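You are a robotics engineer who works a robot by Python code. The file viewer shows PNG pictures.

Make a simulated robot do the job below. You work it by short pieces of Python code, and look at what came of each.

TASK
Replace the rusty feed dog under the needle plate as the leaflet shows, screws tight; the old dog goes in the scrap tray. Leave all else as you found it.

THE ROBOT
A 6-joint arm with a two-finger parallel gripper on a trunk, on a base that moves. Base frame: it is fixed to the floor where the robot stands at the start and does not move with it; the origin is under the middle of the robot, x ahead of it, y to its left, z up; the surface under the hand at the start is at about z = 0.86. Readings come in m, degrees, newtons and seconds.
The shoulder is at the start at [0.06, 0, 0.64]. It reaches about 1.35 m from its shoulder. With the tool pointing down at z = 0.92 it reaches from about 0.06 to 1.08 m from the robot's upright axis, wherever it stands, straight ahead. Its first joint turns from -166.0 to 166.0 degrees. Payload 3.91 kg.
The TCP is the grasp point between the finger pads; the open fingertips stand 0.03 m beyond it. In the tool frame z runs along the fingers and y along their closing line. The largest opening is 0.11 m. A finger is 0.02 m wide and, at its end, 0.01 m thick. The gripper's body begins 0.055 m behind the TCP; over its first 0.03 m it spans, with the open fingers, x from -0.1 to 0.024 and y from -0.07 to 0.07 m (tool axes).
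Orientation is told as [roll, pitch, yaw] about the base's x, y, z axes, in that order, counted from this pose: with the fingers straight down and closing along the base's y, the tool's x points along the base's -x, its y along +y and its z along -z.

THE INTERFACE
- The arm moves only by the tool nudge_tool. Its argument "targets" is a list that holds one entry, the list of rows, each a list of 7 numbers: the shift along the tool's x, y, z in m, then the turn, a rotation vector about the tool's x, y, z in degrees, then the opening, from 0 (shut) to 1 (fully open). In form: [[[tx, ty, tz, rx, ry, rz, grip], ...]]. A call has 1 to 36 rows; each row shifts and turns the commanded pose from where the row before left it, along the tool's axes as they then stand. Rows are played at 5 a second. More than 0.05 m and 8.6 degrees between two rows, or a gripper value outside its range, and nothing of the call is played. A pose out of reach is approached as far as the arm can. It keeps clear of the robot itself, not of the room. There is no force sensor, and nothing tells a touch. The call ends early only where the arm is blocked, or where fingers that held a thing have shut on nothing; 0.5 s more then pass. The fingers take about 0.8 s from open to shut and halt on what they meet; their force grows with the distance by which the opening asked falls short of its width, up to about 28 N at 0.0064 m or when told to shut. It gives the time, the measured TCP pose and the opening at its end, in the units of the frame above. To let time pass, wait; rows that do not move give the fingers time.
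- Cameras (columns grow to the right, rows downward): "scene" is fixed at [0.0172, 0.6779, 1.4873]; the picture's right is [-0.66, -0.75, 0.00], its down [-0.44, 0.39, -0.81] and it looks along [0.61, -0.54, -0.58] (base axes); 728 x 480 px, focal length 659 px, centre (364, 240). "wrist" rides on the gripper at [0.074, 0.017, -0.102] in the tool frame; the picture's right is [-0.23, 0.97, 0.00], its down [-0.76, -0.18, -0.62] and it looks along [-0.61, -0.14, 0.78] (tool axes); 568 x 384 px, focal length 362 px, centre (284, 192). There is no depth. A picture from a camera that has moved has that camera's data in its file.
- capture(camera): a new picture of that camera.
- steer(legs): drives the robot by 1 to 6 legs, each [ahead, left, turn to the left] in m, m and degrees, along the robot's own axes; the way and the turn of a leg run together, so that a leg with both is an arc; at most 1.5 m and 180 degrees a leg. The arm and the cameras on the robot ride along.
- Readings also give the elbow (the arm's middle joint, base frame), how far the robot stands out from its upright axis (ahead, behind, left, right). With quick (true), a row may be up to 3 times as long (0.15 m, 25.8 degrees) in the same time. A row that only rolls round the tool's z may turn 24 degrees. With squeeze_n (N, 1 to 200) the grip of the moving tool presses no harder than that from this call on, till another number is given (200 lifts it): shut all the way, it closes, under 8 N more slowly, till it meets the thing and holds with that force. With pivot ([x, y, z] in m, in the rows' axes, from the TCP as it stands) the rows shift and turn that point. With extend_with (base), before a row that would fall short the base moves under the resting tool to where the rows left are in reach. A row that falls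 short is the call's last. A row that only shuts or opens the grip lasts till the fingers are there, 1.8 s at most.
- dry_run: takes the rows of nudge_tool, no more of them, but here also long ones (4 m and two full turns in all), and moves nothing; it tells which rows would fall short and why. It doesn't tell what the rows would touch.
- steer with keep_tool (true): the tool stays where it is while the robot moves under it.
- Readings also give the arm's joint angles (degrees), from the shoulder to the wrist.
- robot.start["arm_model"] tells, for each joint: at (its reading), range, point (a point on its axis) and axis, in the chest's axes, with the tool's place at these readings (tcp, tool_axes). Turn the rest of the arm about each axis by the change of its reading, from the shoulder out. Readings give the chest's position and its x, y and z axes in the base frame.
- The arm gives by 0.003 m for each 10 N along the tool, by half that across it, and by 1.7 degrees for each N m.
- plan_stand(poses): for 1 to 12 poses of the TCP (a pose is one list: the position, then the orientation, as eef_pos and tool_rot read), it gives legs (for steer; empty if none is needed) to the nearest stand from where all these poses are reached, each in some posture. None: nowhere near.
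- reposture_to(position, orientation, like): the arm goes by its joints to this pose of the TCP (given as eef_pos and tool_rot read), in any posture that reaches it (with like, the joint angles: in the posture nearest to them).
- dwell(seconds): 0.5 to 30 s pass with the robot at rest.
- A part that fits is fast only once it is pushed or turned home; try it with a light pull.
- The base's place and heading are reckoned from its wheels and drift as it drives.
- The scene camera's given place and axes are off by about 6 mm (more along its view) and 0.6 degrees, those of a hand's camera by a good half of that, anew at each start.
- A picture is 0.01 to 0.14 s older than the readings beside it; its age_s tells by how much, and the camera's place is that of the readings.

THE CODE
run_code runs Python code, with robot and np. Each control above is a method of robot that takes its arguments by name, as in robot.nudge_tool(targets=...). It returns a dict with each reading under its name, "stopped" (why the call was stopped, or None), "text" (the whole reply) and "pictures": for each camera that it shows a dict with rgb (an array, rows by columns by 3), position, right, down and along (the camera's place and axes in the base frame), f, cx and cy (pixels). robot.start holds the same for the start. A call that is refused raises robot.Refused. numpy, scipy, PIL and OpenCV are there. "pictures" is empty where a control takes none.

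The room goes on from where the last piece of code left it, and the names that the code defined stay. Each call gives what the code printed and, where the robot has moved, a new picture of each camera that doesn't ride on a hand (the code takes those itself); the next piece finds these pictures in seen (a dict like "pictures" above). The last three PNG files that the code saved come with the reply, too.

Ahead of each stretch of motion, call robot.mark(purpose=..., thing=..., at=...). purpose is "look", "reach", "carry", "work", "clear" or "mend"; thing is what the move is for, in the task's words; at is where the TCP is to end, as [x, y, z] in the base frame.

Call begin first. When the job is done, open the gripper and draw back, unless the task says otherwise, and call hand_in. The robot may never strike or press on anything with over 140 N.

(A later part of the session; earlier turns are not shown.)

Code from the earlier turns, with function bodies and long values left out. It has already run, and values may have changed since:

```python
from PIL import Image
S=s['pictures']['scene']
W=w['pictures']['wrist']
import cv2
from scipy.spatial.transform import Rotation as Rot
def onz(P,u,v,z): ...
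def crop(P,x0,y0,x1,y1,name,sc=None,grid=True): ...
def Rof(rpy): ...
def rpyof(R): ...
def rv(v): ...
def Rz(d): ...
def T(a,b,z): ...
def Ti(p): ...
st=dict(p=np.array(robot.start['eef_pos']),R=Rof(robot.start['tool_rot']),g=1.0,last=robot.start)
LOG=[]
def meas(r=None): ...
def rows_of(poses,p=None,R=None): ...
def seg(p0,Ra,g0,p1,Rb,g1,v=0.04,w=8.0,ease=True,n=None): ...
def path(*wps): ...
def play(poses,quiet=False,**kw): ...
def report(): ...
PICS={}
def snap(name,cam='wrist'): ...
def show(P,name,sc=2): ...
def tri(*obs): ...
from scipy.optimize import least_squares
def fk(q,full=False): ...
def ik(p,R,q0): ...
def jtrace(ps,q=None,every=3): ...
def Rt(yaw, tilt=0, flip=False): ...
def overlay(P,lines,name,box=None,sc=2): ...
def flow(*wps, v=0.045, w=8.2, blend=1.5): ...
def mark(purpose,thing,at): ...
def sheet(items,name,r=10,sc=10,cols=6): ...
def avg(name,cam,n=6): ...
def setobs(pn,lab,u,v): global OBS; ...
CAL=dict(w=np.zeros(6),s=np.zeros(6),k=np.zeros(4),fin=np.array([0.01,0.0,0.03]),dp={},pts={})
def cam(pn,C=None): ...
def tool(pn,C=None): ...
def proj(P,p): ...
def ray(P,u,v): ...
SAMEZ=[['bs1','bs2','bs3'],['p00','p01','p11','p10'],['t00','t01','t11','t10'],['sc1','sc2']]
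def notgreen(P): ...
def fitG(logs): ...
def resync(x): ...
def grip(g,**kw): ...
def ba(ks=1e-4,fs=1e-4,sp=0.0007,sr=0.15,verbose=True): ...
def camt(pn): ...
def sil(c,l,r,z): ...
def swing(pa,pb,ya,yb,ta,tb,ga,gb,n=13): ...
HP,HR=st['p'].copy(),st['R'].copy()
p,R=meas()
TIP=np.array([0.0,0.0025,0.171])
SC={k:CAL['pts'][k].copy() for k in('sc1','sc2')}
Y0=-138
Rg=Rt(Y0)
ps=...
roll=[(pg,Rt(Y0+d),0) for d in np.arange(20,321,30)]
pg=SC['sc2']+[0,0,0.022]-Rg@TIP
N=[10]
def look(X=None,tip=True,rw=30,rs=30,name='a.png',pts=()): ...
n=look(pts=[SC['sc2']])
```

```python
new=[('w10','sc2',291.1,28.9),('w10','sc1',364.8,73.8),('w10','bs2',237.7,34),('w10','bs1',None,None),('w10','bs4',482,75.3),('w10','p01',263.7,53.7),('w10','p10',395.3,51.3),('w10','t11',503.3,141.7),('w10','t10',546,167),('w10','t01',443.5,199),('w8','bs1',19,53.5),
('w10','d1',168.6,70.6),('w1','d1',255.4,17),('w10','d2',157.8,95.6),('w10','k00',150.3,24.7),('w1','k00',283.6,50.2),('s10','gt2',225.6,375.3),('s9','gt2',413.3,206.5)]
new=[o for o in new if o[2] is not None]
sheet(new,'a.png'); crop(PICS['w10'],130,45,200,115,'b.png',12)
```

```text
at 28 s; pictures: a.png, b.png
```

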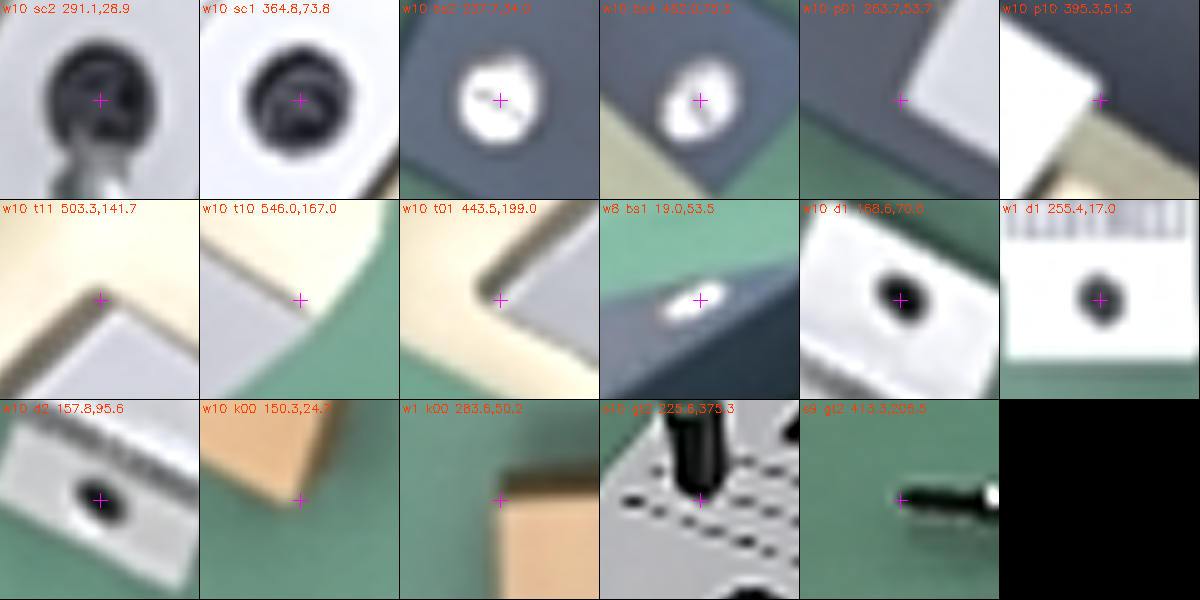

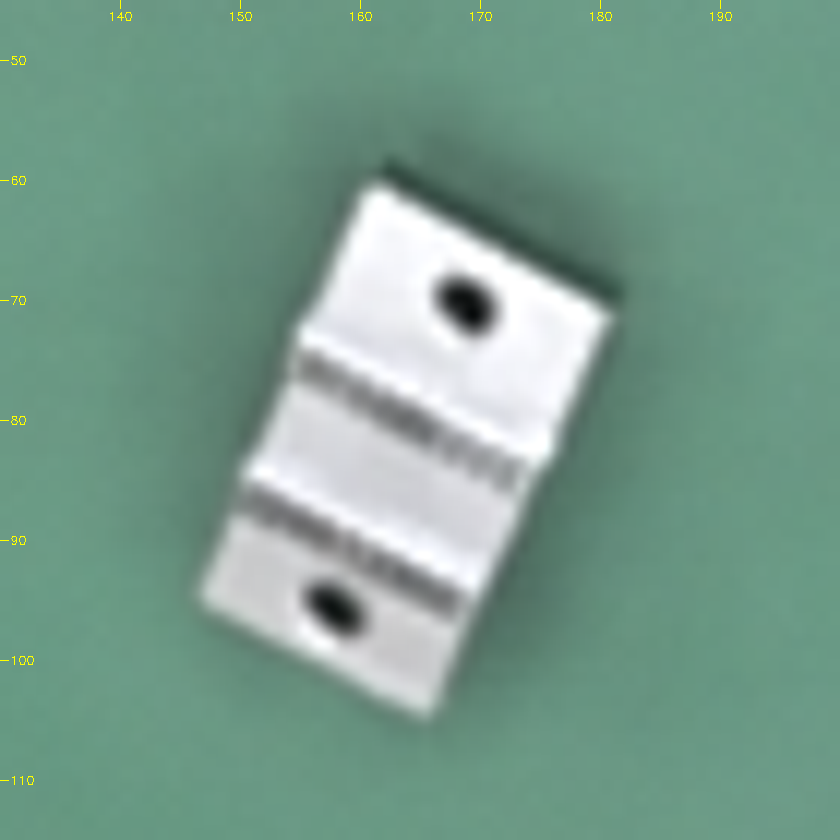

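```python
for o in new: setobs(*o)
setobs('w10','p10',395.7,50.5);setobs('w10','t11',504.3,142);setobs('w10','t10',547.5,168.8);setobs('w10','t01',443,199.4);setobs('w8','bs1',18.5,53.7);setobs('w10','k00',149,26)
setobs('w10','gt2',290.8,33.5)
ba()
print([ (k,(Ti(meas(r)[0]-p)*1000).round(1),np.degrees(Rot.from_matrix(meas(r)[1]@R.T).as_rotvec()).round(2)) for k,(p,R,r) in enumerate(LOG)])
for p,R,r in LOG:
    q,Q=fk(r['joint angles']); print((Ti(q-p)*1000).round(1),np.degrees(Rot.from_matrix(Q@R.T).as_rotvec()).round(2),r['chest position'],r['robot x, y, heading'])
```

```text
cost 201.2985591922901 n 105
w [ 0.0006 -0.0029 -0.0042 -0.0379 -0.0857 -0.0371] +- [0.0005 0.0003 0.0012 0.1148 0.1076 0.0842]
s [ 0.004  -0.0065 -0.0054 -0.0516  0.5826 -0.0662] +- [0.0016 0.0011 0.002  0.0789 0.0795 0.1098]
fin [0.0093 0.0004 0.0306] +- [0.0001 0.0003 0.0011]
0 [0.5 0.8 0.7] [ 0.15 -0.08  0.08]
1 [-0.1 -0.3 -0.2] [-0.03  0.07 -0.1 ]
10 [ 0.7  0.6 -1.4] [ 0.09 -0.06  0.2 ]
2 [-0.5 -0.2  0.3] [-0.04  0.02 -0.04]
3 [0.2 0.3 0.2] [ 0.03 -0.02  0.01]
4 [ 0.  -0.2 -0. ] [-0.   -0.   -0.01]
5 [-0.1 -0.   0. ] [-0.  0.  0.]
6 [-0.  -0.1  0. ] [0.01 0.   0.01]
8 [-18.1   0.1  -2.4] [-1.07  0.02  7.97]
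9 [-0.7 -0.2 -0.4] [-0.03  0.05  0.02]
bs1 [0.5744 0.006  0.8691] [0.8 0.8 1.6]
bs2 [0.5775 0.2443 0.8691] [0.6 0.6 1.5]
bs3 [0.6654 0.2431 0.8691] [0.8 0.6 1.6]
sc1 [0.6202 0.139  0.9372] [0.6 0.5 1.4]
sc2 [0.6211 0.2111 0.9373] [0.6 0.5 1.4]
p01 [0.5932 0.2211 0.9353] [0.6 0.5 1.4]
p11 [0.6491 0.2204 0.9352] [0.7 0.5 1.4]
lf [0.7631 0.0787 0.8625] [1.6 0.7 2.2]
hole [ 0.6931 -0.2178  0.8883] [0.8 0.5 1.4]
p00 [0.5922 0.129  0.9352] [0.6 0.5 1.4]
p10 [0.6478 0.1282 0.9353] [0.7 0.5 1.4]
t00 [0.5902 0.0212 1.0295] [0.8 0.6 1.3]
t01 [0.591  0.0649 1.0293] [0.6 0.5 1.3]
t11 [0.6477 0.0648 1.0294] [0.7 0.5 1.3]
t10 [0.6473 0.0211 1.0295] [0.8 0.6 1.3]
gtip [ 0.1567 -0.0117  0.0314] [0.9 1.6 1.6]
ghole [-0.0328 -0.0004  0.0054] [0.8 0.3 1.3]
gfr [ 0.0546 -0.004   0.0245] [0.9 1.4 1.5]
g1 [ 0.0224 -0.0458 -0.0622] [0.9 1.  1.4]
g2 [ 0.0222 -0.0253 -0.0619] [0.9 0.7 1.4]
g3 [ 0.0221  0.0251 -0.0618] [0.7 0.3 1.3]
g4 [ 0.0221  0.0459 -0.0618] [0.6 0.3 1.2]
lcor [ 0.4118 -0.4734  0.8584] [0.8 1.9 1.9]
d1 [0.5087 0.2922 0.8646] [0.7 0.6 1.8]
k00 [0.5441 0.3212 0.871 ] [0.7 0.7 1.7]
gt2 [0.0009 0.0021 0.1724] [0.6 0.5 1.3]
[]
[(0, array([ 0.6,  1.1, -1.7]), array([ 0.04,  0.15, -0.09])), (1, array([-0.4, -0.7,  0.3]), array([0.04, 0.15, 0.01])), (2, array([0.1, 0. , 0.2]), array([ 0.2 , -0.1 ,  0.11])), (3, array([-0.3, -0.4,  1.1]), array([ 0.02, -0.21, -0.19])), (4, array([-0.7,  1. ,  0.7]), array([ 0. ,  0. , -0.2])), (5, array([-0.2,  0.9,  0.6]), array([ 0.04,  0.14, -0.2 ])), (6, array([-1. ,  1.6, -0.3]), array([0.16, 0.12, 0.2 ])), (7, array([-1. ,  0.7,  1.5]), array([ 0.33, -0.14,  0.  ])), (8, array([-0.7,  1.5,  0.4]), array([ 0.16, -0.25,  0.  ])), (9, array([-1. ,  1.8,  1.2]), array([ 0.08,  0.18, -0.41])), (10, array([-0.9,  1.7,  1.1]), array([ 0.2 ,  0.26, -0.21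])), (11, array([-0.9,  0.7,  3.4]), array([ 0.11, -0.26, -0.  ]))]
[-1.8  1.8  1.8] [ 0.11 -0.19 -0.11] [0.0616, 0.0021, 0.6392] [0.0017, 0.0009, -0.1]
[-2.8  0.3  2.2] [ 0.22  0.06 -0.09] [0.0617, 0.0016, 0.6385] [0.0017, 0.0009, -0.1]
[-2.8  1.1  2.4] [ 0.25 -0.21  0.  ] [0.062, 0.0013, 0.6384] [0.0017, 0.0009, -0.1]
[-3.3  2.5  5.5] [ 0.13 -0.44 -0.19] [0.0624, -0.0005, 0.6394] [0.0017, 0.0009, -0.1]
[-3.3  3.1  4.5] [ 0.04 -0.29 -0.1 ] [0.0625, -0.0005, 0.6394] [0.0017, 0.0009, -0.1]
[-2.9  3.3  4.3] [ 0.11 -0.08 -0.13] [0.0624, -0.0005, 0.6394] [0.0017, 0.0009, -0.1]
[-2.6  3.3  1.1] [0.21 0.05 0.24] [0.0626, -0.0001, 0.6395] [0.0017, 0.0009, -0.1]
[-2.6  3.8  3. ] [ 0.22 -0.26  0.  ] [0.0624, -0.0, 0.6395] [0.0017, 0.0009, -0.1]
[-2.6  4.1  2.1] [ 0.04 -0.21 -0.03] [0.0625, -0.0, 0.6395] [0.0017, 0.0009, -0.1]
[-2.1  4.7  2.1] [ 0.05  0.11 -0.26] [0.0623, -0.0002, 0.6396] [0.0017, 0.0009, -0.1]
[-2.1  4.5  2.4] [ 0.19  0.12 -0.33] [0.0623, -0.0002, 0.6396] [0.0017, 0.0009, -0.1]
[-3.1  2.   5.1] [ 0.23 -0.34 -0.01] [0.0615, 0.0013, 0.6382] [0.0017, 0.0009, -0.1]
at 28 s; pictures: none, as the robot has not moved
```

```python
setobs('w8','bs1',None,None); setobs('w8','bs4',18.5,53.7); CAL['dp'].pop('8'); SAMEZ[0].append('bs4')
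ba(verbose=False); TIP=CAL['pts']['gt2'].copy(); SC={k:CAL['pts'][k].copy() for k in('sc1','sc2')}; print(TIP,Ti(SC['sc1']),Ti(SC['sc2']),CAL['dp']['10'])
tp,tR=tool('w10'); t=tp+tR@TIP; d=SC['sc2']+[0,0,0.005]-t; print(Ti(d))
def shift(d,v=0.01,**kw): return play(path(dict(p=st['p']+np.array(d),v=v)),**kw)
mark('reach','outer screw',st['p']+d-[0,0,0.006])
shift(d)
n=look(pts=[SC['sc2']],rw=20,rs=20)
```

```text
cost 31.539618925131773 n 105
w [ 0.0011 -0.0028 -0.0068 -0.0555 -0.1131  0.0455] +- [0.0005 0.0003 0.001  0.1117 0.1038 0.081 ]
s [ 0.0042 -0.0072 -0.0031 -0.0629  0.574  -0.0097] +- [0.0015 0.0011 0.0018 0.077  0.0788 0.1051]
fin [0.0094 0.0006 0.0287] +- [0.0001 0.0003 0.0009]
[]
[0.0012 0.0025 0.1704] [0.6197 0.139  0.9403] [0.6207 0.2111 0.9404] [ 0.0004  0.0003 -0.0013  0.0408  0.0306  0.1527]
[-0.0017 -0.0019 -0.0163]
t 28.6 pos [0.4724 0.4537 1.115 ] tab [0.6199 0.2115 1.115 ] rot [0.2, 0.2, -113.0] grip 0.0328 
  err mm(tab) [2.0288 0.3925 1.4096] deg [ 0.11 -0.26 -0.  ] j [-48.0, 1.9, 0.0, 83.2, -0.1, 94.5, 160.9]
w11 tip px [290.6  33.4]
s11 tip px [228.3 384.1]
at 29 s; pictures: scene, a.png
```

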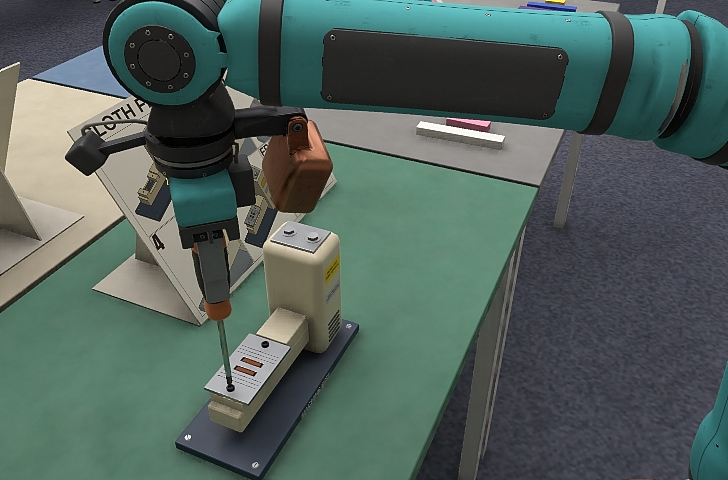

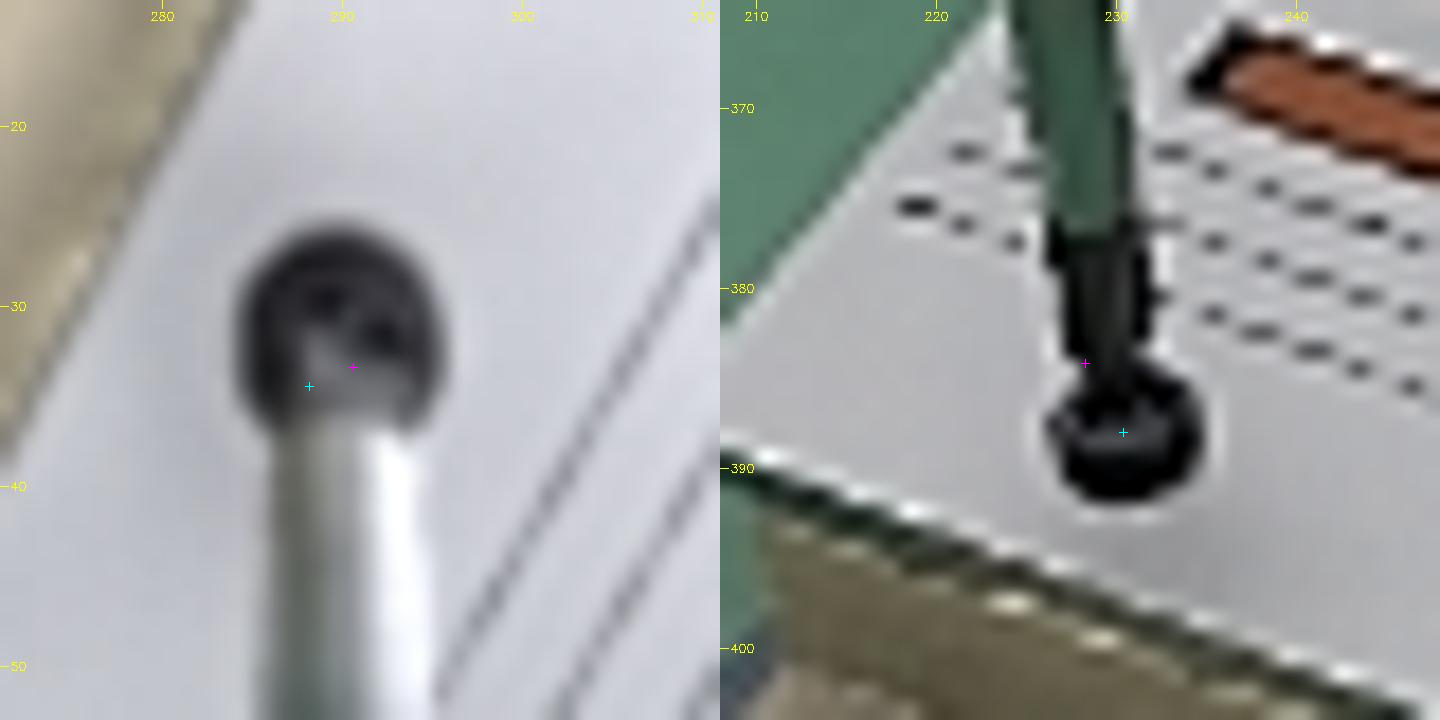

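```python
resync(fitG(LOG))
S['cp'],S['cR']=W['cp'],W['cR']
def tool(pn,C=None):
    C=C or CAL; P=PICS[pn]; d=C['dp'].get(pn[1:],np.zeros(6)); return P['cp']+d[:3],rv(d[3:])@P['cR']
def blob(pn,u,v,r=8,dark=True):
    g=PICS[pn]['rgb'].astype(float).mean(2)
    for it in range(3):
        Y,X=np.mgrid[:g.shape[0],:g.shape[1]]+0.5; d=np.hypot(X-u,Y-v); m=d<r; bg=np.median(g[(d>=r-1)&(d<r+0.5)])
        w=(bg-g) if dark else (g-bg); pk=np.percentile(w[m],85); w=np.clip((w/pk-0.25)/0.4,0,1)*m; u,v=(w*X).sum()/w.sum(),(w*Y).sum()/w.sum()
    return round(u,2),round(v,2)
def auto(pn,labs,off=(0,0)):
    out=[]
    for l in labs:
        u,v=proj(cam(pn),CAL['pts'][l])+off
        if l[:2] in('bs','sc') or l[0]=='d': u,v=blob(pn,u,v,r=8 if l[0]=='s' else (7 if l[0]=='b' else 4.5),dark=l[0]!='b')
        else:
            g=cv2.cvtColor(PICS[pn]['rgb'],cv2.COLOR_RGB2GRAY); u,v=cv2.cornerSubPix(g,np.array([[[u-.5,v-.5]]],np.float32),(4,4),(-1,-1),(3,30,0.01))[0,0]+0.5
        out.append((pn,l,float(u),float(v)))
    return out
CAL['dp']={}
new=auto('w11',['sc1','bs2','bs4','d1','p01','p10'])+[('w11','sc2',289.9,31.5)]
sheet(new,'a.png')
for o in new: setobs(*o)
ba(sp=0.0004,sr=0.08)
```

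```text
[-0.0001  0.0006  0.0012  0.0743  0.0019 -0.1047] [[-0.6 -1.6  4.6  0.2 -1.  -0.1]
 [ 0.1  2.6  1.5  0.2 -1.  -0.8]
 [-0.5  0.9  1.4 -0.9  0.7 -1.4]
 [-1.1  1.3 -0.7  0.4  1.4  0.6]
 [ 0.5 -0.3 -0.   0.5  0.   0.6]
 [-0.3 -0.5  0.2  0.2 -0.9  0.6]
 [ 0.8 -0.6  1.2 -0.6 -0.8 -2. ]
 [ 0.1  0.9 -1.8 -1.7  1.  -0.7]
 [ 0.3 -0.6  0.1 -0.6  1.7 -0.7]
 [ 0.9 -0.7 -1.3 -0.  -1.2  2. ]
 [ 0.7 -0.7 -1.1 -0.8 -1.7  0.7]
 [ 1.8  0.5 -3.7 -0.2  1.8 -0.7]
 [-2.9 -1.1 -0.4 -0.2  1.8 -0.7]]
cost 52.12396505864377 n 119
w [ 0.0015 -0.0026 -0.0074 -0.0532 -0.1279  0.103 ] +- [0.0005 0.0003 0.0008 0.0888 0.0756 0.0715]
s [ 0.0035 -0.006  -0.0015 -0.0782  0.6235  0.0589] +- [0.0011 0.0009 0.0014 0.0606 0.0657 0.0855]
fin [0.0094 0.0009 0.0289] +- [0.0001 0.0002 0.0008]
0 [ 0.2  1.8 -0.7] [ 0.05 -0.07  0.01]
1 [-0.2 -1.  -0.2] [-0.04  0.13 -0.06]
10 [-0.   0.2  0.5] [-0.01 -0.01 -0.01]
11 [ 0.4 -0.   0.4] [ 0.   -0.03  0.03]
2 [ 0.1 -0.  -0.1] [-0.01 -0.04  0.02]
3 [ 0.7 -0.2  0.3] [-0.01 -0.04 -0.01]
4 [-0.4  0.4 -0.2] [-0.    0.    0.01]
5 [-0.2 -0.2  0. ] [-0.  0. -0.]
6 [-0.3 -0.2 -0.1] [0.01 0.   0.  ]
8 [-0.1  0.   0.1] [ 0.02 -0.    0.03]
9 [-0.1 -0.  -0. ] [-0.  0.  0.]
bs1 [0.5733 0.0064 0.8724] [0.5 0.4 0.8]
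bs2 [0.5775 0.2448 0.8724] [0.3 0.3 0.7]
bs3 [0.6656 0.2432 0.8724] [0.4 0.4 0.8]
sc1 [0.6197 0.1393 0.9407] [0.3 0.3 0.7]
sc2 [0.6211 0.2113 0.9407] [0.3 0.3 0.7]
p01 [0.5931 0.2215 0.9389] [0.3 0.3 0.7]
p11 [0.649  0.2206 0.9388] [0.4 0.4 0.8]
lf [0.7632 0.0783 0.8653] [1.2 0.6 1.7]
hole [ 0.6916 -0.2172  0.8921] [0.7 0.3 1. ]
p00 [0.5917 0.1294 0.9388] [0.4 0.3 0.8]
p10 [0.6472 0.1286 0.9389] [0.3 0.3 0.7]
t00 [0.5894 0.0214 1.0329] [0.5 0.5 0.8]
t01 [0.5903 0.0652 1.0327] [0.3 0.4 0.8]
t11 [0.6471 0.0652 1.0328] [0.3 0.4 0.8]
t10 [0.6463 0.0213 1.0328] [0.4 0.5 0.8]
gtip [ 0.1563 -0.0127  0.0297] [0.9 1.4 1.2]
ghole [-0.0332 -0.0006  0.0036] [0.7 0.3 1. ]
gfr [ 0.0541 -0.0051  0.0227] [0.8 1.3 1.2]
g1 [ 0.0233 -0.0457 -0.0652] [0.9 0.9 1. ]
g2 [ 0.0231 -0.0252 -0.065 ] [0.8 0.6 1. ]
g3 [ 0.0231  0.0253 -0.0651] [0.6 0.2 0.8]
g4 [ 0.023   0.046  -0.0651] [0.5 0.3 0.8]
lcor [ 0.4103 -0.4757  0.8603] [0.6 1.7 1.6]
bs4 [0.6614 0.0057 0.8724] [0.5 0.6 0.7]
d1 [0.5088 0.293  0.8677] [0.4 0.4 1. ]
k00 [0.5444 0.3219 0.874 ] [0.5 0.4 1. ]
gt2 [0.0016 0.0026 0.1696] [0.4 0.5 0.9]
[]
at 29 s; pictures: a.png
```

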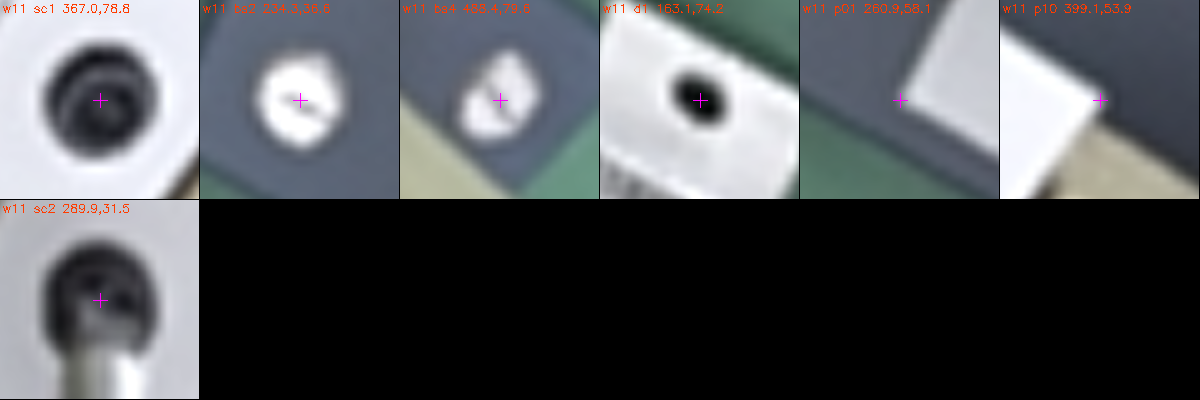

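```python
TIP=CAL['pts']['gt2'].copy(); SC={k:CAL['pts'][k].copy() for k in('sc1','sc2')}
def locate(pn,labs=('sc1','sc2','bs1','bs2','bs3','bs4','p00','p01','p10','p11'),obs=None,verbose=True):
    # true tool pose from known points in a wrist picture
    ob=obs or []
    def f(x):
        CAL['dp'][pn[1:]]=x; c=cam(pn); return np.r_[np.concatenate([(proj(c,CAL['pts'][l])-[u,v])/0.3 for _,l,u,v in ob]),x/([.001,.001,.003]+[.12]*3)]
    s=least_squares(f,np.zeros(6),x_scale=[1e-3]*3+[.1]*3,loss='soft_l1'); CAL['dp'][pn[1:]]=s.x
    if verbose: print(pn,'true-cmd mm(tab)',(Ti(s.x[:3])*1000).round(1),s.x[3:].round(2),'res',np.abs(s.fun[:-6]).max().round(1))
    return s.x
def look(X=None,tip=True,rw=30,rs=30,name='a.png',pts=()):
    n=str(N[0]);N[0]+=1; snap('w'+n);snap('s'+n,'scene'); view(n,X,tip,rw,rs,name,pts); return n
def view(n,X=None,tip=True,rw=30,rs=30,name='a.png',pts=()):
    p,R=tool('w'+n); t=p+R@TIP; X=t if X is None else X; ims=[]
    for pn,r in(('w'+n,rw),('s'+n,rs)):
        c=cam(pn); u,v=proj(c,X).round().astype(int); sc=int(720/(2*r)); crop(c,u-r,v-r,u+r,v+r,'_t.bmp',sc); a=np.array(Image.open('_t.bmp'))
        for q,col in ([(t,(255,0,255))] if tip else [])+[(q,(0,255,255)) for q in pts]:
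            uv=(proj(c,q)-[u-r,v-r])*sc; cv2.drawMarker(a,tuple(map(int,uv.round())),col,0,8,1)
        ims.append(cv2.resize(a,(720,720)))
    Image.fromarray(np.hstack(ims)).save(name); print('pic',n)
tp,tR=tool('w11'); t=tp+tR@TIP; d=SC['sc2']+[0,0,-0.0015]-t; print(Ti(d))
mark('work','outer screw',st['p']+d)
shift(d,v=0.004)
n=look(pts=[SC['sc2']],rw=20,rs=20)
locate('w'+n,obs=auto('w'+n,['sc1','bs2','bs4','d1','p01','p10']))
```

```text
[-0.0003  0.0004 -0.0063]
t 29.5 pos [0.4693 0.4529 1.1113] tab [0.6167 0.2121 1.1113] rot [0.3, 0.6, -113.0] grip 0.0328 
  err mm(tab) [-0.9577  0.0156  2.858 ] deg [ 0.36 -0.51  0.1 ] j [-47.9, 1.6, 0.0, 84.1, -0.1, 93.5, 160.9]
pic 12
w12 true-cmd mm(tab) [ 0.5 -0.8  2.3] [ 0.13 -0.11  0.  ] res 1.8
at 29 s; pictures: scene, a.png
```

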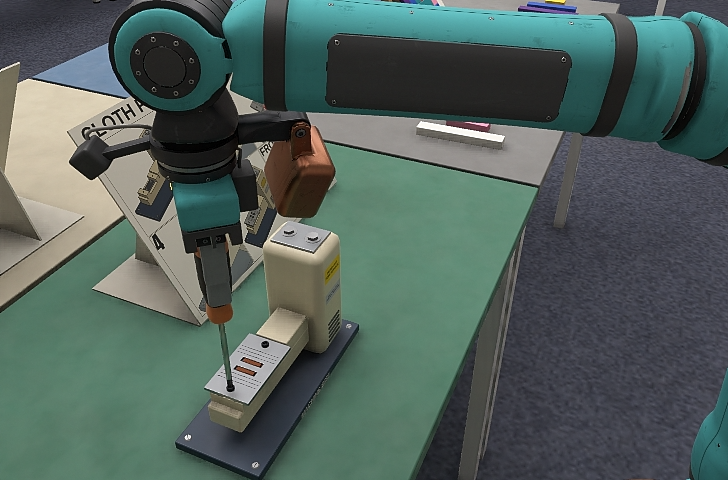

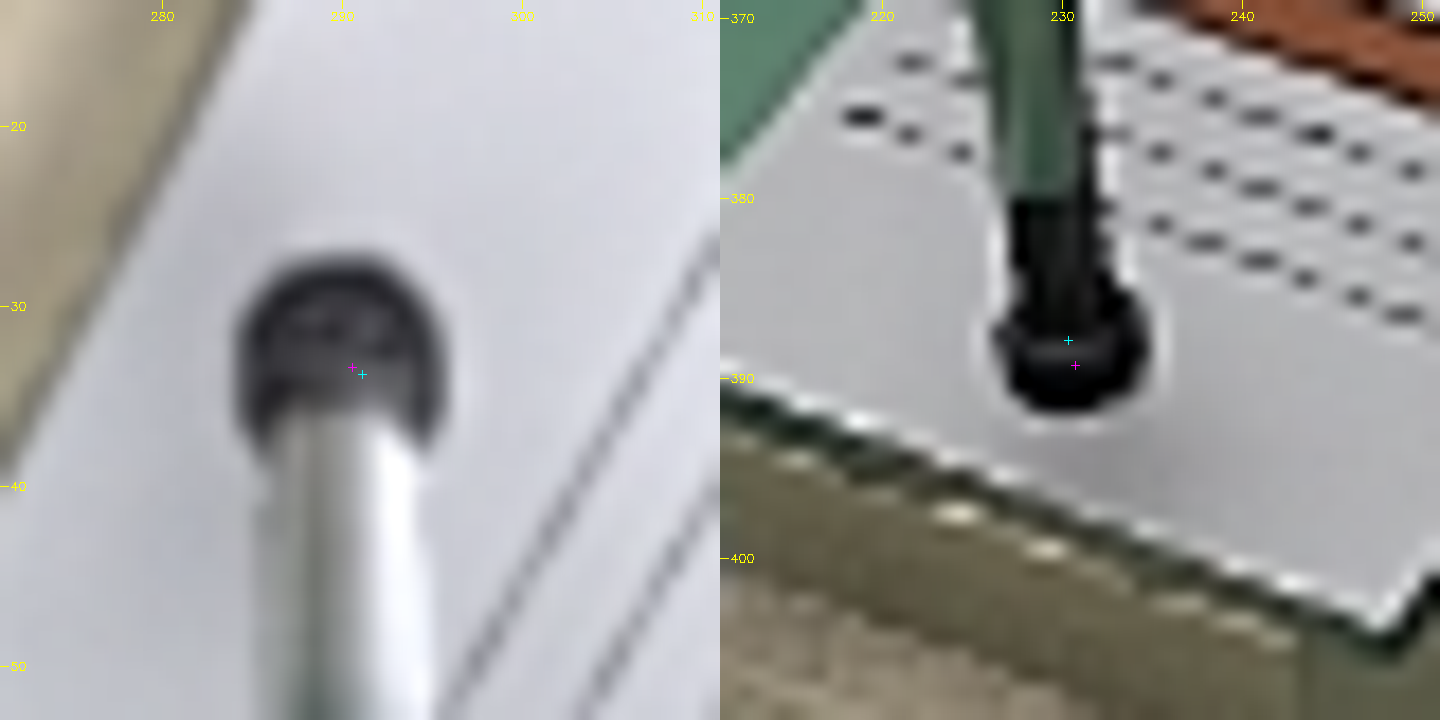

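```python
def spin(deg,step=22.5,piv=None,dz=0,quiet=False,pre=(),post=()):
    # deg>0: anticlockwise from above, about the axis through piv
    piv=np.array(TIP if piv is None else piv,float); n=int(np.ceil(abs(deg)/step-1e-6))
    rows=[[0,0,-float(z),0,0,0,st['g']] for z in pre]+[[0,0,-dz/n,0,0,-deg/n,st['g']] for i in range(n)]+[[0,0,-float(z),0,0,0,st['g']] for z in post]
    rows=[[float(x) for x in r] for r in rows]
    r=robot.nudge_tool(targets=[rows],pivot=list(map(float,piv)))
    c=st['p']+st['R']@piv
    for w in rows: c=c+st['R']@w[:3]; st['R']=st['R']@rv(w[3:6])
    st['p']=c-st['R']@piv; st['last']=r; LOG.append((st['p'].copy(),st['R'].copy(),{k:v for k,v in r.items() if k!='pictures'}))
    if r['stopped']: print('STOPPED',r['text'])
    if not quiet: report()
    return r
TIP=np.array([0.0014,0.0022,0.1696])
spin(90,15)
n=look(pts=[SC['sc2']],rw=20,rs=20); show(PICS['w'+n],'b.png')
```

```text
t 31.2 pos [0.4733 0.4498 1.1106] tab [0.619  0.2076 1.1106] rot [0.3, 0.2, -23.1] grip 0.0328 
  err mm(tab) [-0.4511 -1.2704  2.1609] deg [0.28 0.06 0.  ] j [-47.4, 1.9, 0.0, 83.9, 0.3, 93.9, 70.4]
pic 13
at 31 s; pictures: scene, a.png, b.png
```

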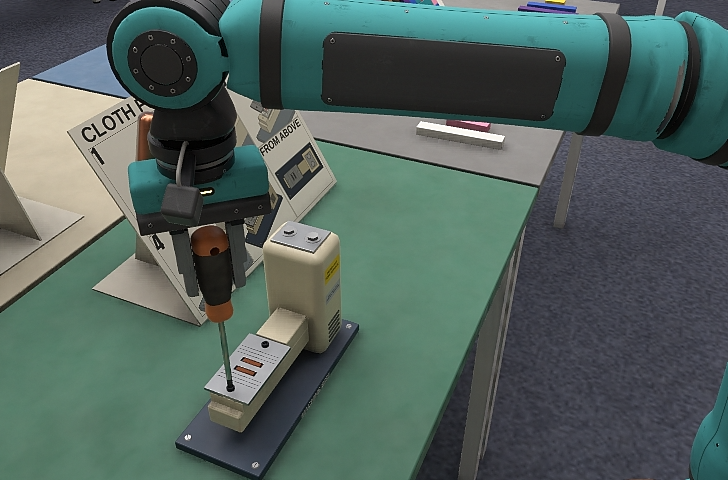

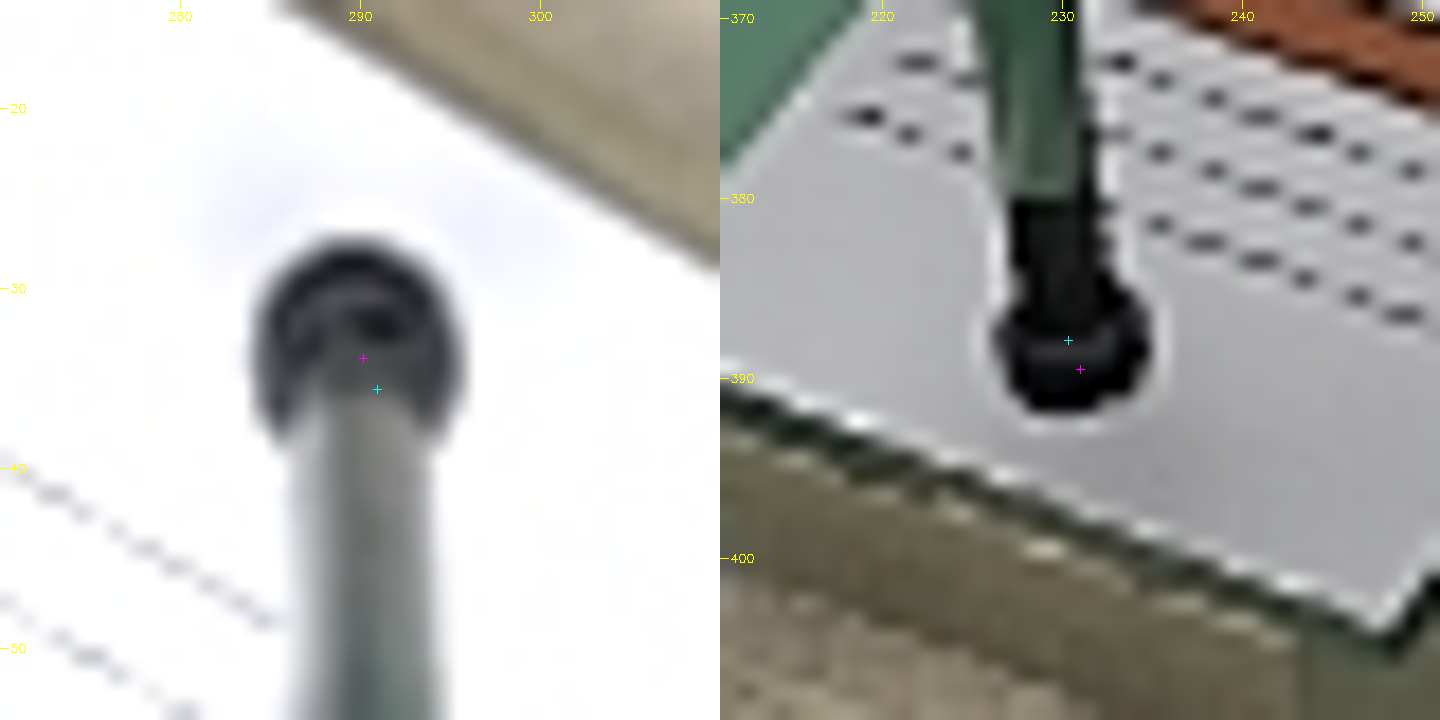

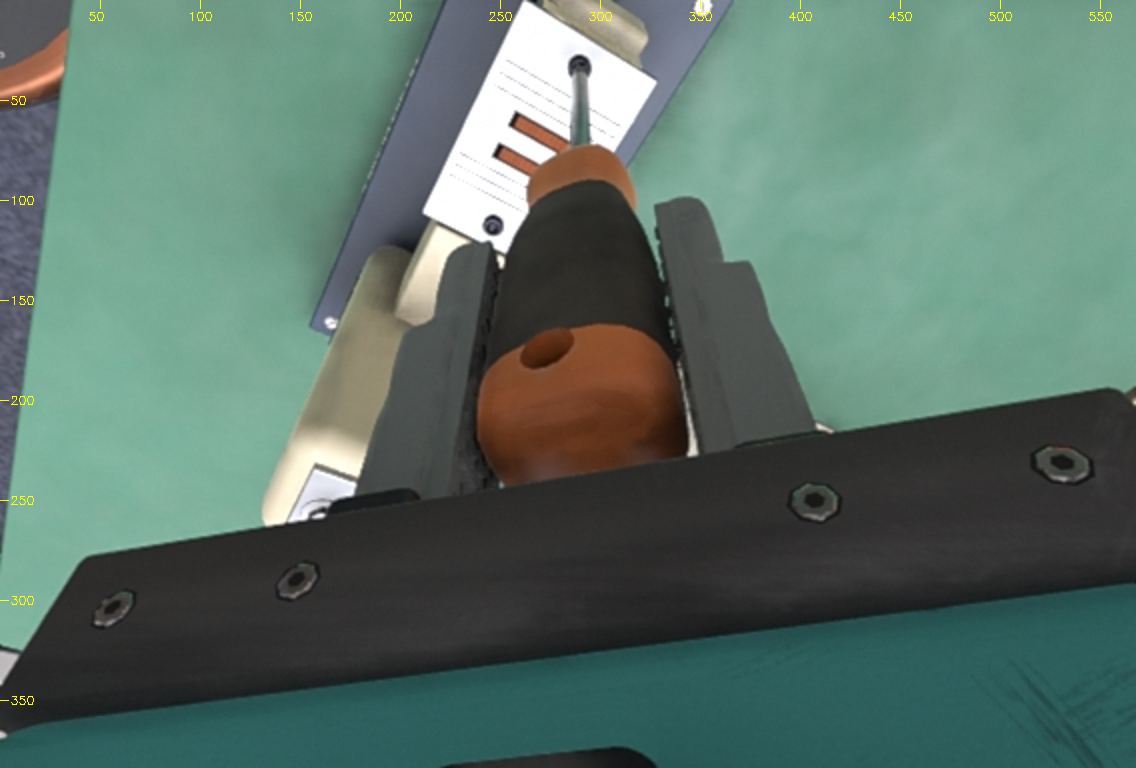

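```python
spin(180)
n=look(pts=[SC['sc2']],rw=20,rs=20); show(PICS['w'+n],'b.png')
sheet([('s'+k,'',230.5,386) for k in ('3','11','12','13','14')],'c.png',r=12,sc=12,cols=5)
```

```text
t 33.3 pos [0.4727 0.4564 1.112 ] tab [0.6213 0.2139 1.112 ] rot [0.1, -0.1, 157.0] grip 0.0328 
  err mm(tab) [ 0.389  -0.0577  3.5542] deg [-0.13  0.13  0.1 ] j [-47.9, 2.3, 0.0, 83.3, 0.0, 94.3, -109.2]
pic 14
at 33 s; pictures: scene, a.png, b.png, c.png
```

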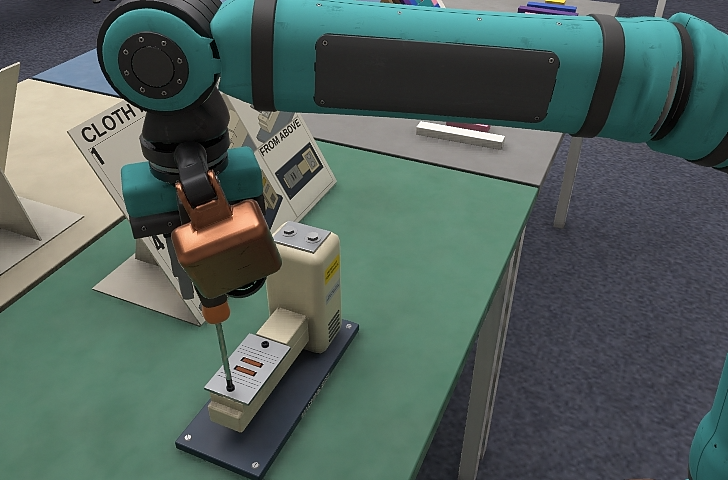

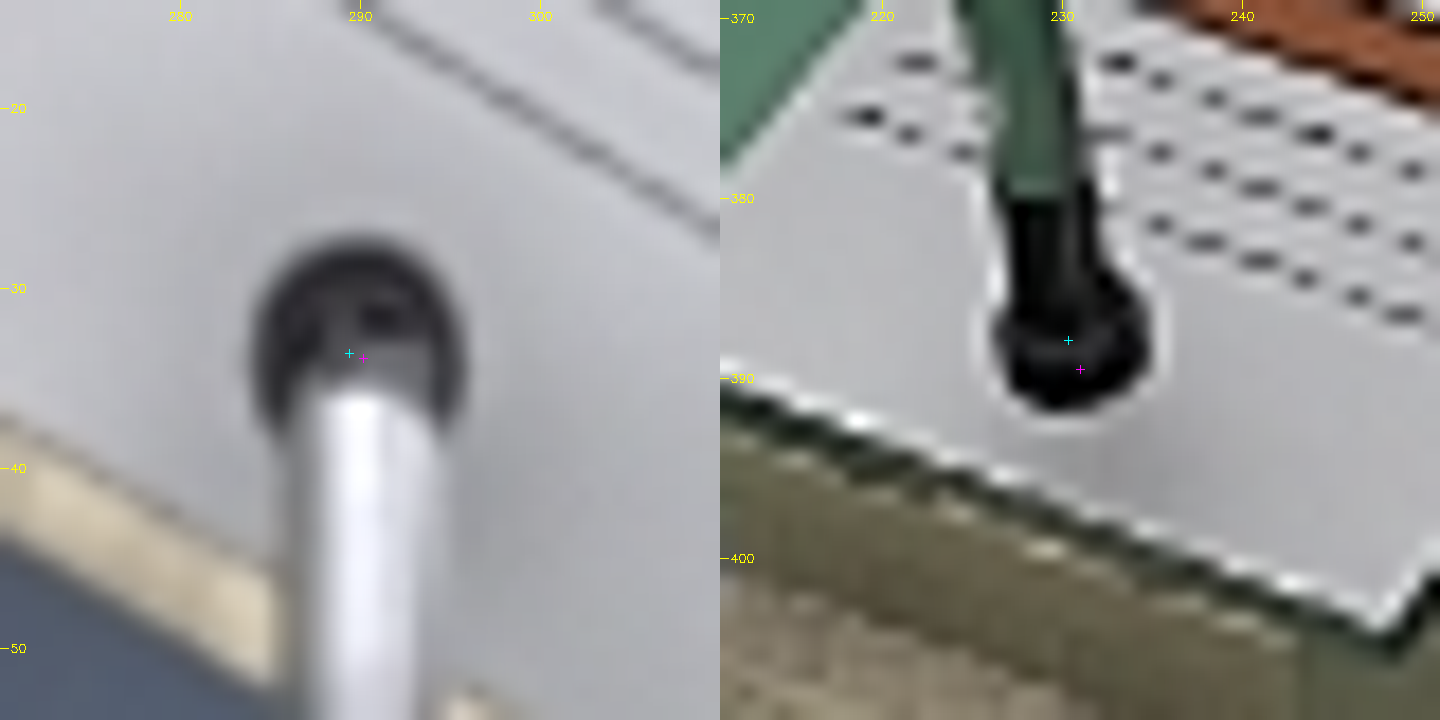

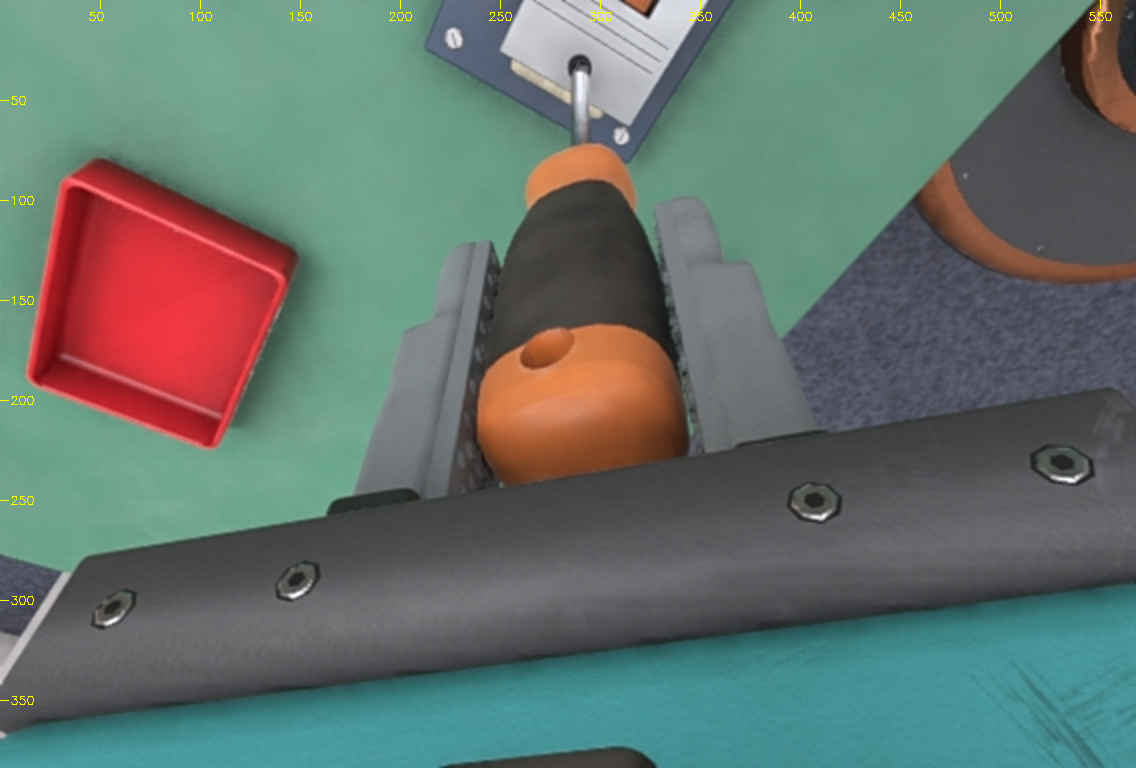

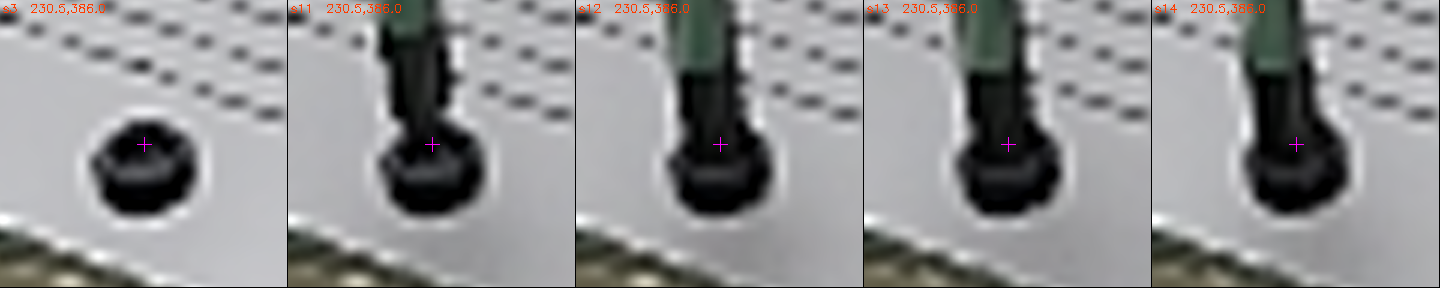

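```python
spin(-270,pre=[0.007])
n=look(pts=[SC['sc2']],rw=20,rs=20)
def lowedge(pn,u,v,h=8):
    g=PICS[pn]['rgb'].astype(float).mean(2); u0=int(round(u)); v0=int(round(v))+1
    a=g[v0:v0+h-2,u0-4:u0+5]; bg=np.median(g[v0+3:v0+6,u0+4:u0+8]); return np.clip((bg-a)/(bg-45),0,1).sum()/8
for k in ('3','10','11','12','13','14',n): print(k,lowedge('s'+k,230.5,387.8))
sheet([('s'+k,'',230.5,386) for k in ('3','11',n)]+[('w'+k,'',290,33) for k in ('11',n)],'c.png',r=12,sc=12,cols=5)
```

```text
t 36.4 pos [0.4707 0.4531 1.1166] tab [0.6181 0.2117 1.1166] rot [0.1, -0.1, -112.9] grip 0.0328 
  err mm(tab) [ 0.3993 -0.3864  1.158 ] deg [-0.21 -0.05  0.2 ] j [-48.0, 2.0, 0.0, 83.1, -0.2, 94.8, 160.9]
pic 15
3 2.518306636155606
10 2.5160256410256414
11 2.595029239766082
12 2.65761689291101
13 2.4943353474320245
14 2.476302460202605
15 2.4288694992412743
at 36 s; pictures: scene, a.png, c.png
```

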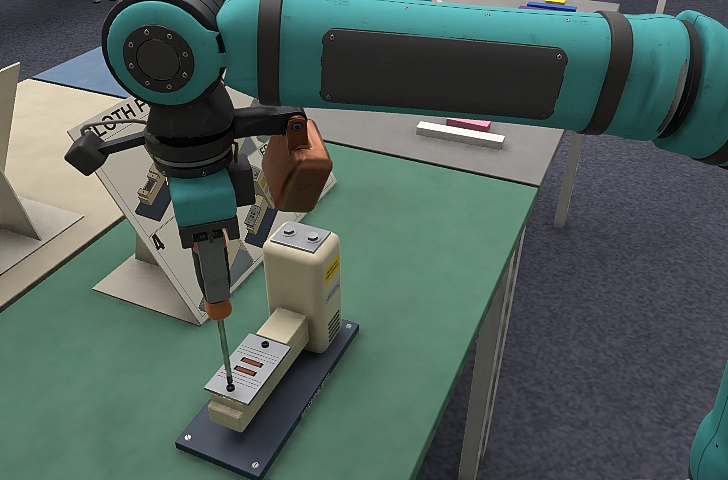

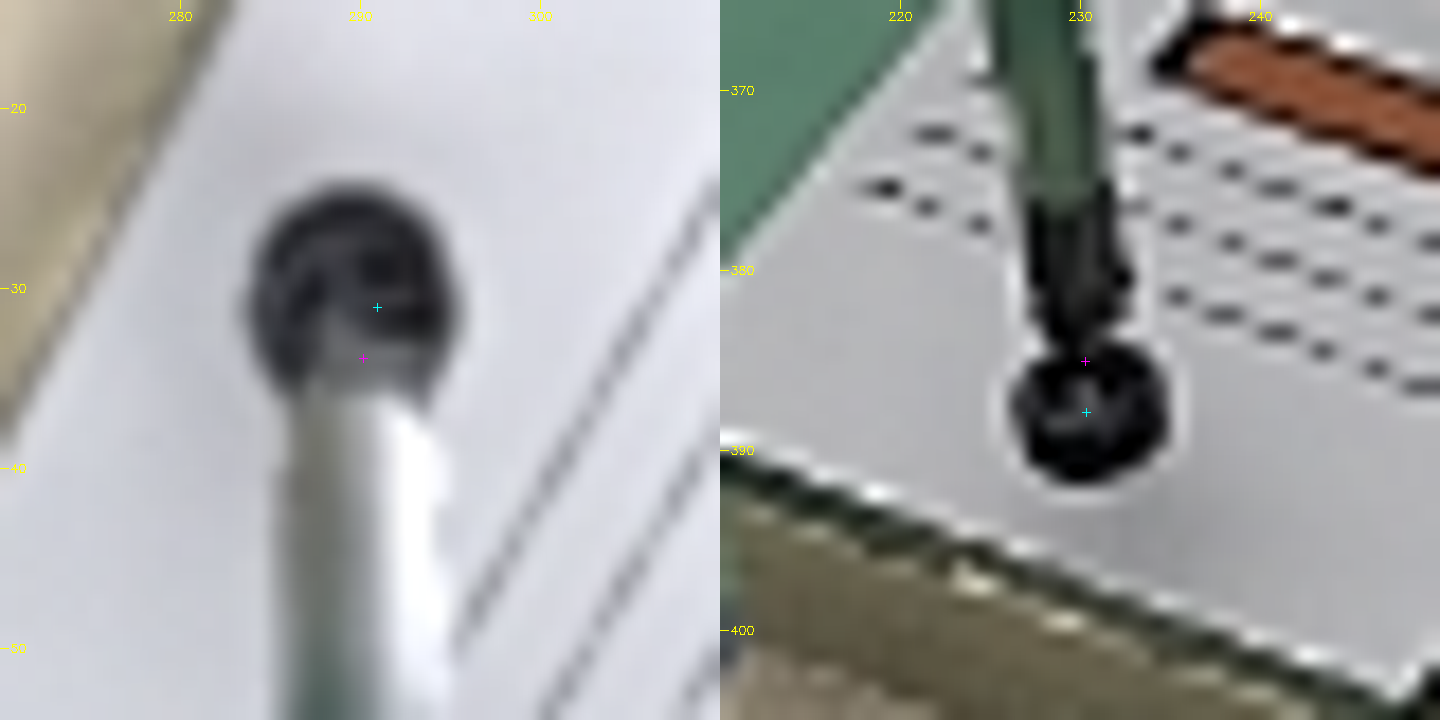

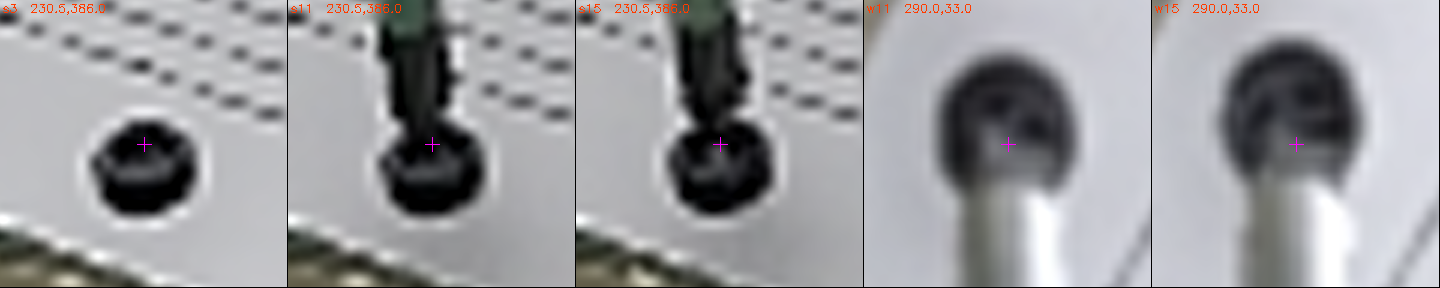

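```python
def prows(rows,piv=None,quiet=True,**kw):
    piv=np.array(TIP if piv is None else piv,float); rows=[[float(x) for x in r]+[float(st['g'])] for r in rows]
    r=robot.nudge_tool(targets=[rows],pivot=list(map(float,piv)),**kw)
    c=st['p']+st['R']@piv
    for w in rows: c=c+st['R']@w[:3]; st['R']=st['R']@rv(w[3:6])
    st['p']=c-st['R']@piv; st['last']=r; LOG.append((st['p'].copy(),st['R'].copy(),{k:v for k,v in r.items() if k!='pictures'}))
    if r['stopped']: print('STOPPED',r['text']); raise RuntimeError('stopped')
    if not quiet: report()
    return r
def UP(z): return [[0,0,-z,0,0,0]]
def TURN(deg,step=22.5):
    n=int(np.ceil(abs(deg)/step-1e-6)); return [[0,0,0,0,0,-deg/n]]*n
def tipz(): return (st['p']+st['R']@TIP)[2]
ks=[]
for i in range(2):
    prows((TURN(-270) if i else [])+UP(-0.0066)+TURN(270))
    print('tipz',tipz(),'err z',(meas()[0]-st['p'])[2]); ks.append(look(rw=20,rs=20))
    prows(UP(0.0071)); ks.append(look(rw=20,rs=20))
for k in ks: print(k,lowedge('s'+k,230.5,387.8))
sheet([('s'+k,'',230.5,386) for k in ['15']+ks]+[('w'+k,'',290,33) for k in ['15']+ks],'c.png',r=12,sc=12,cols=5)
```

```text
tipz 0.9392426390381814 err z 0.0030541530646037707
pic 16
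pic 17
tipz 0.9397426386173278 err z 0.001654153485457277
pic 18
pic 19
16 1.9372205663189264
17 1.9393601190476188
18 1.7065629742033381
19 1.7051380368098155
at 46 s; pictures: scene, a.png, c.png
```

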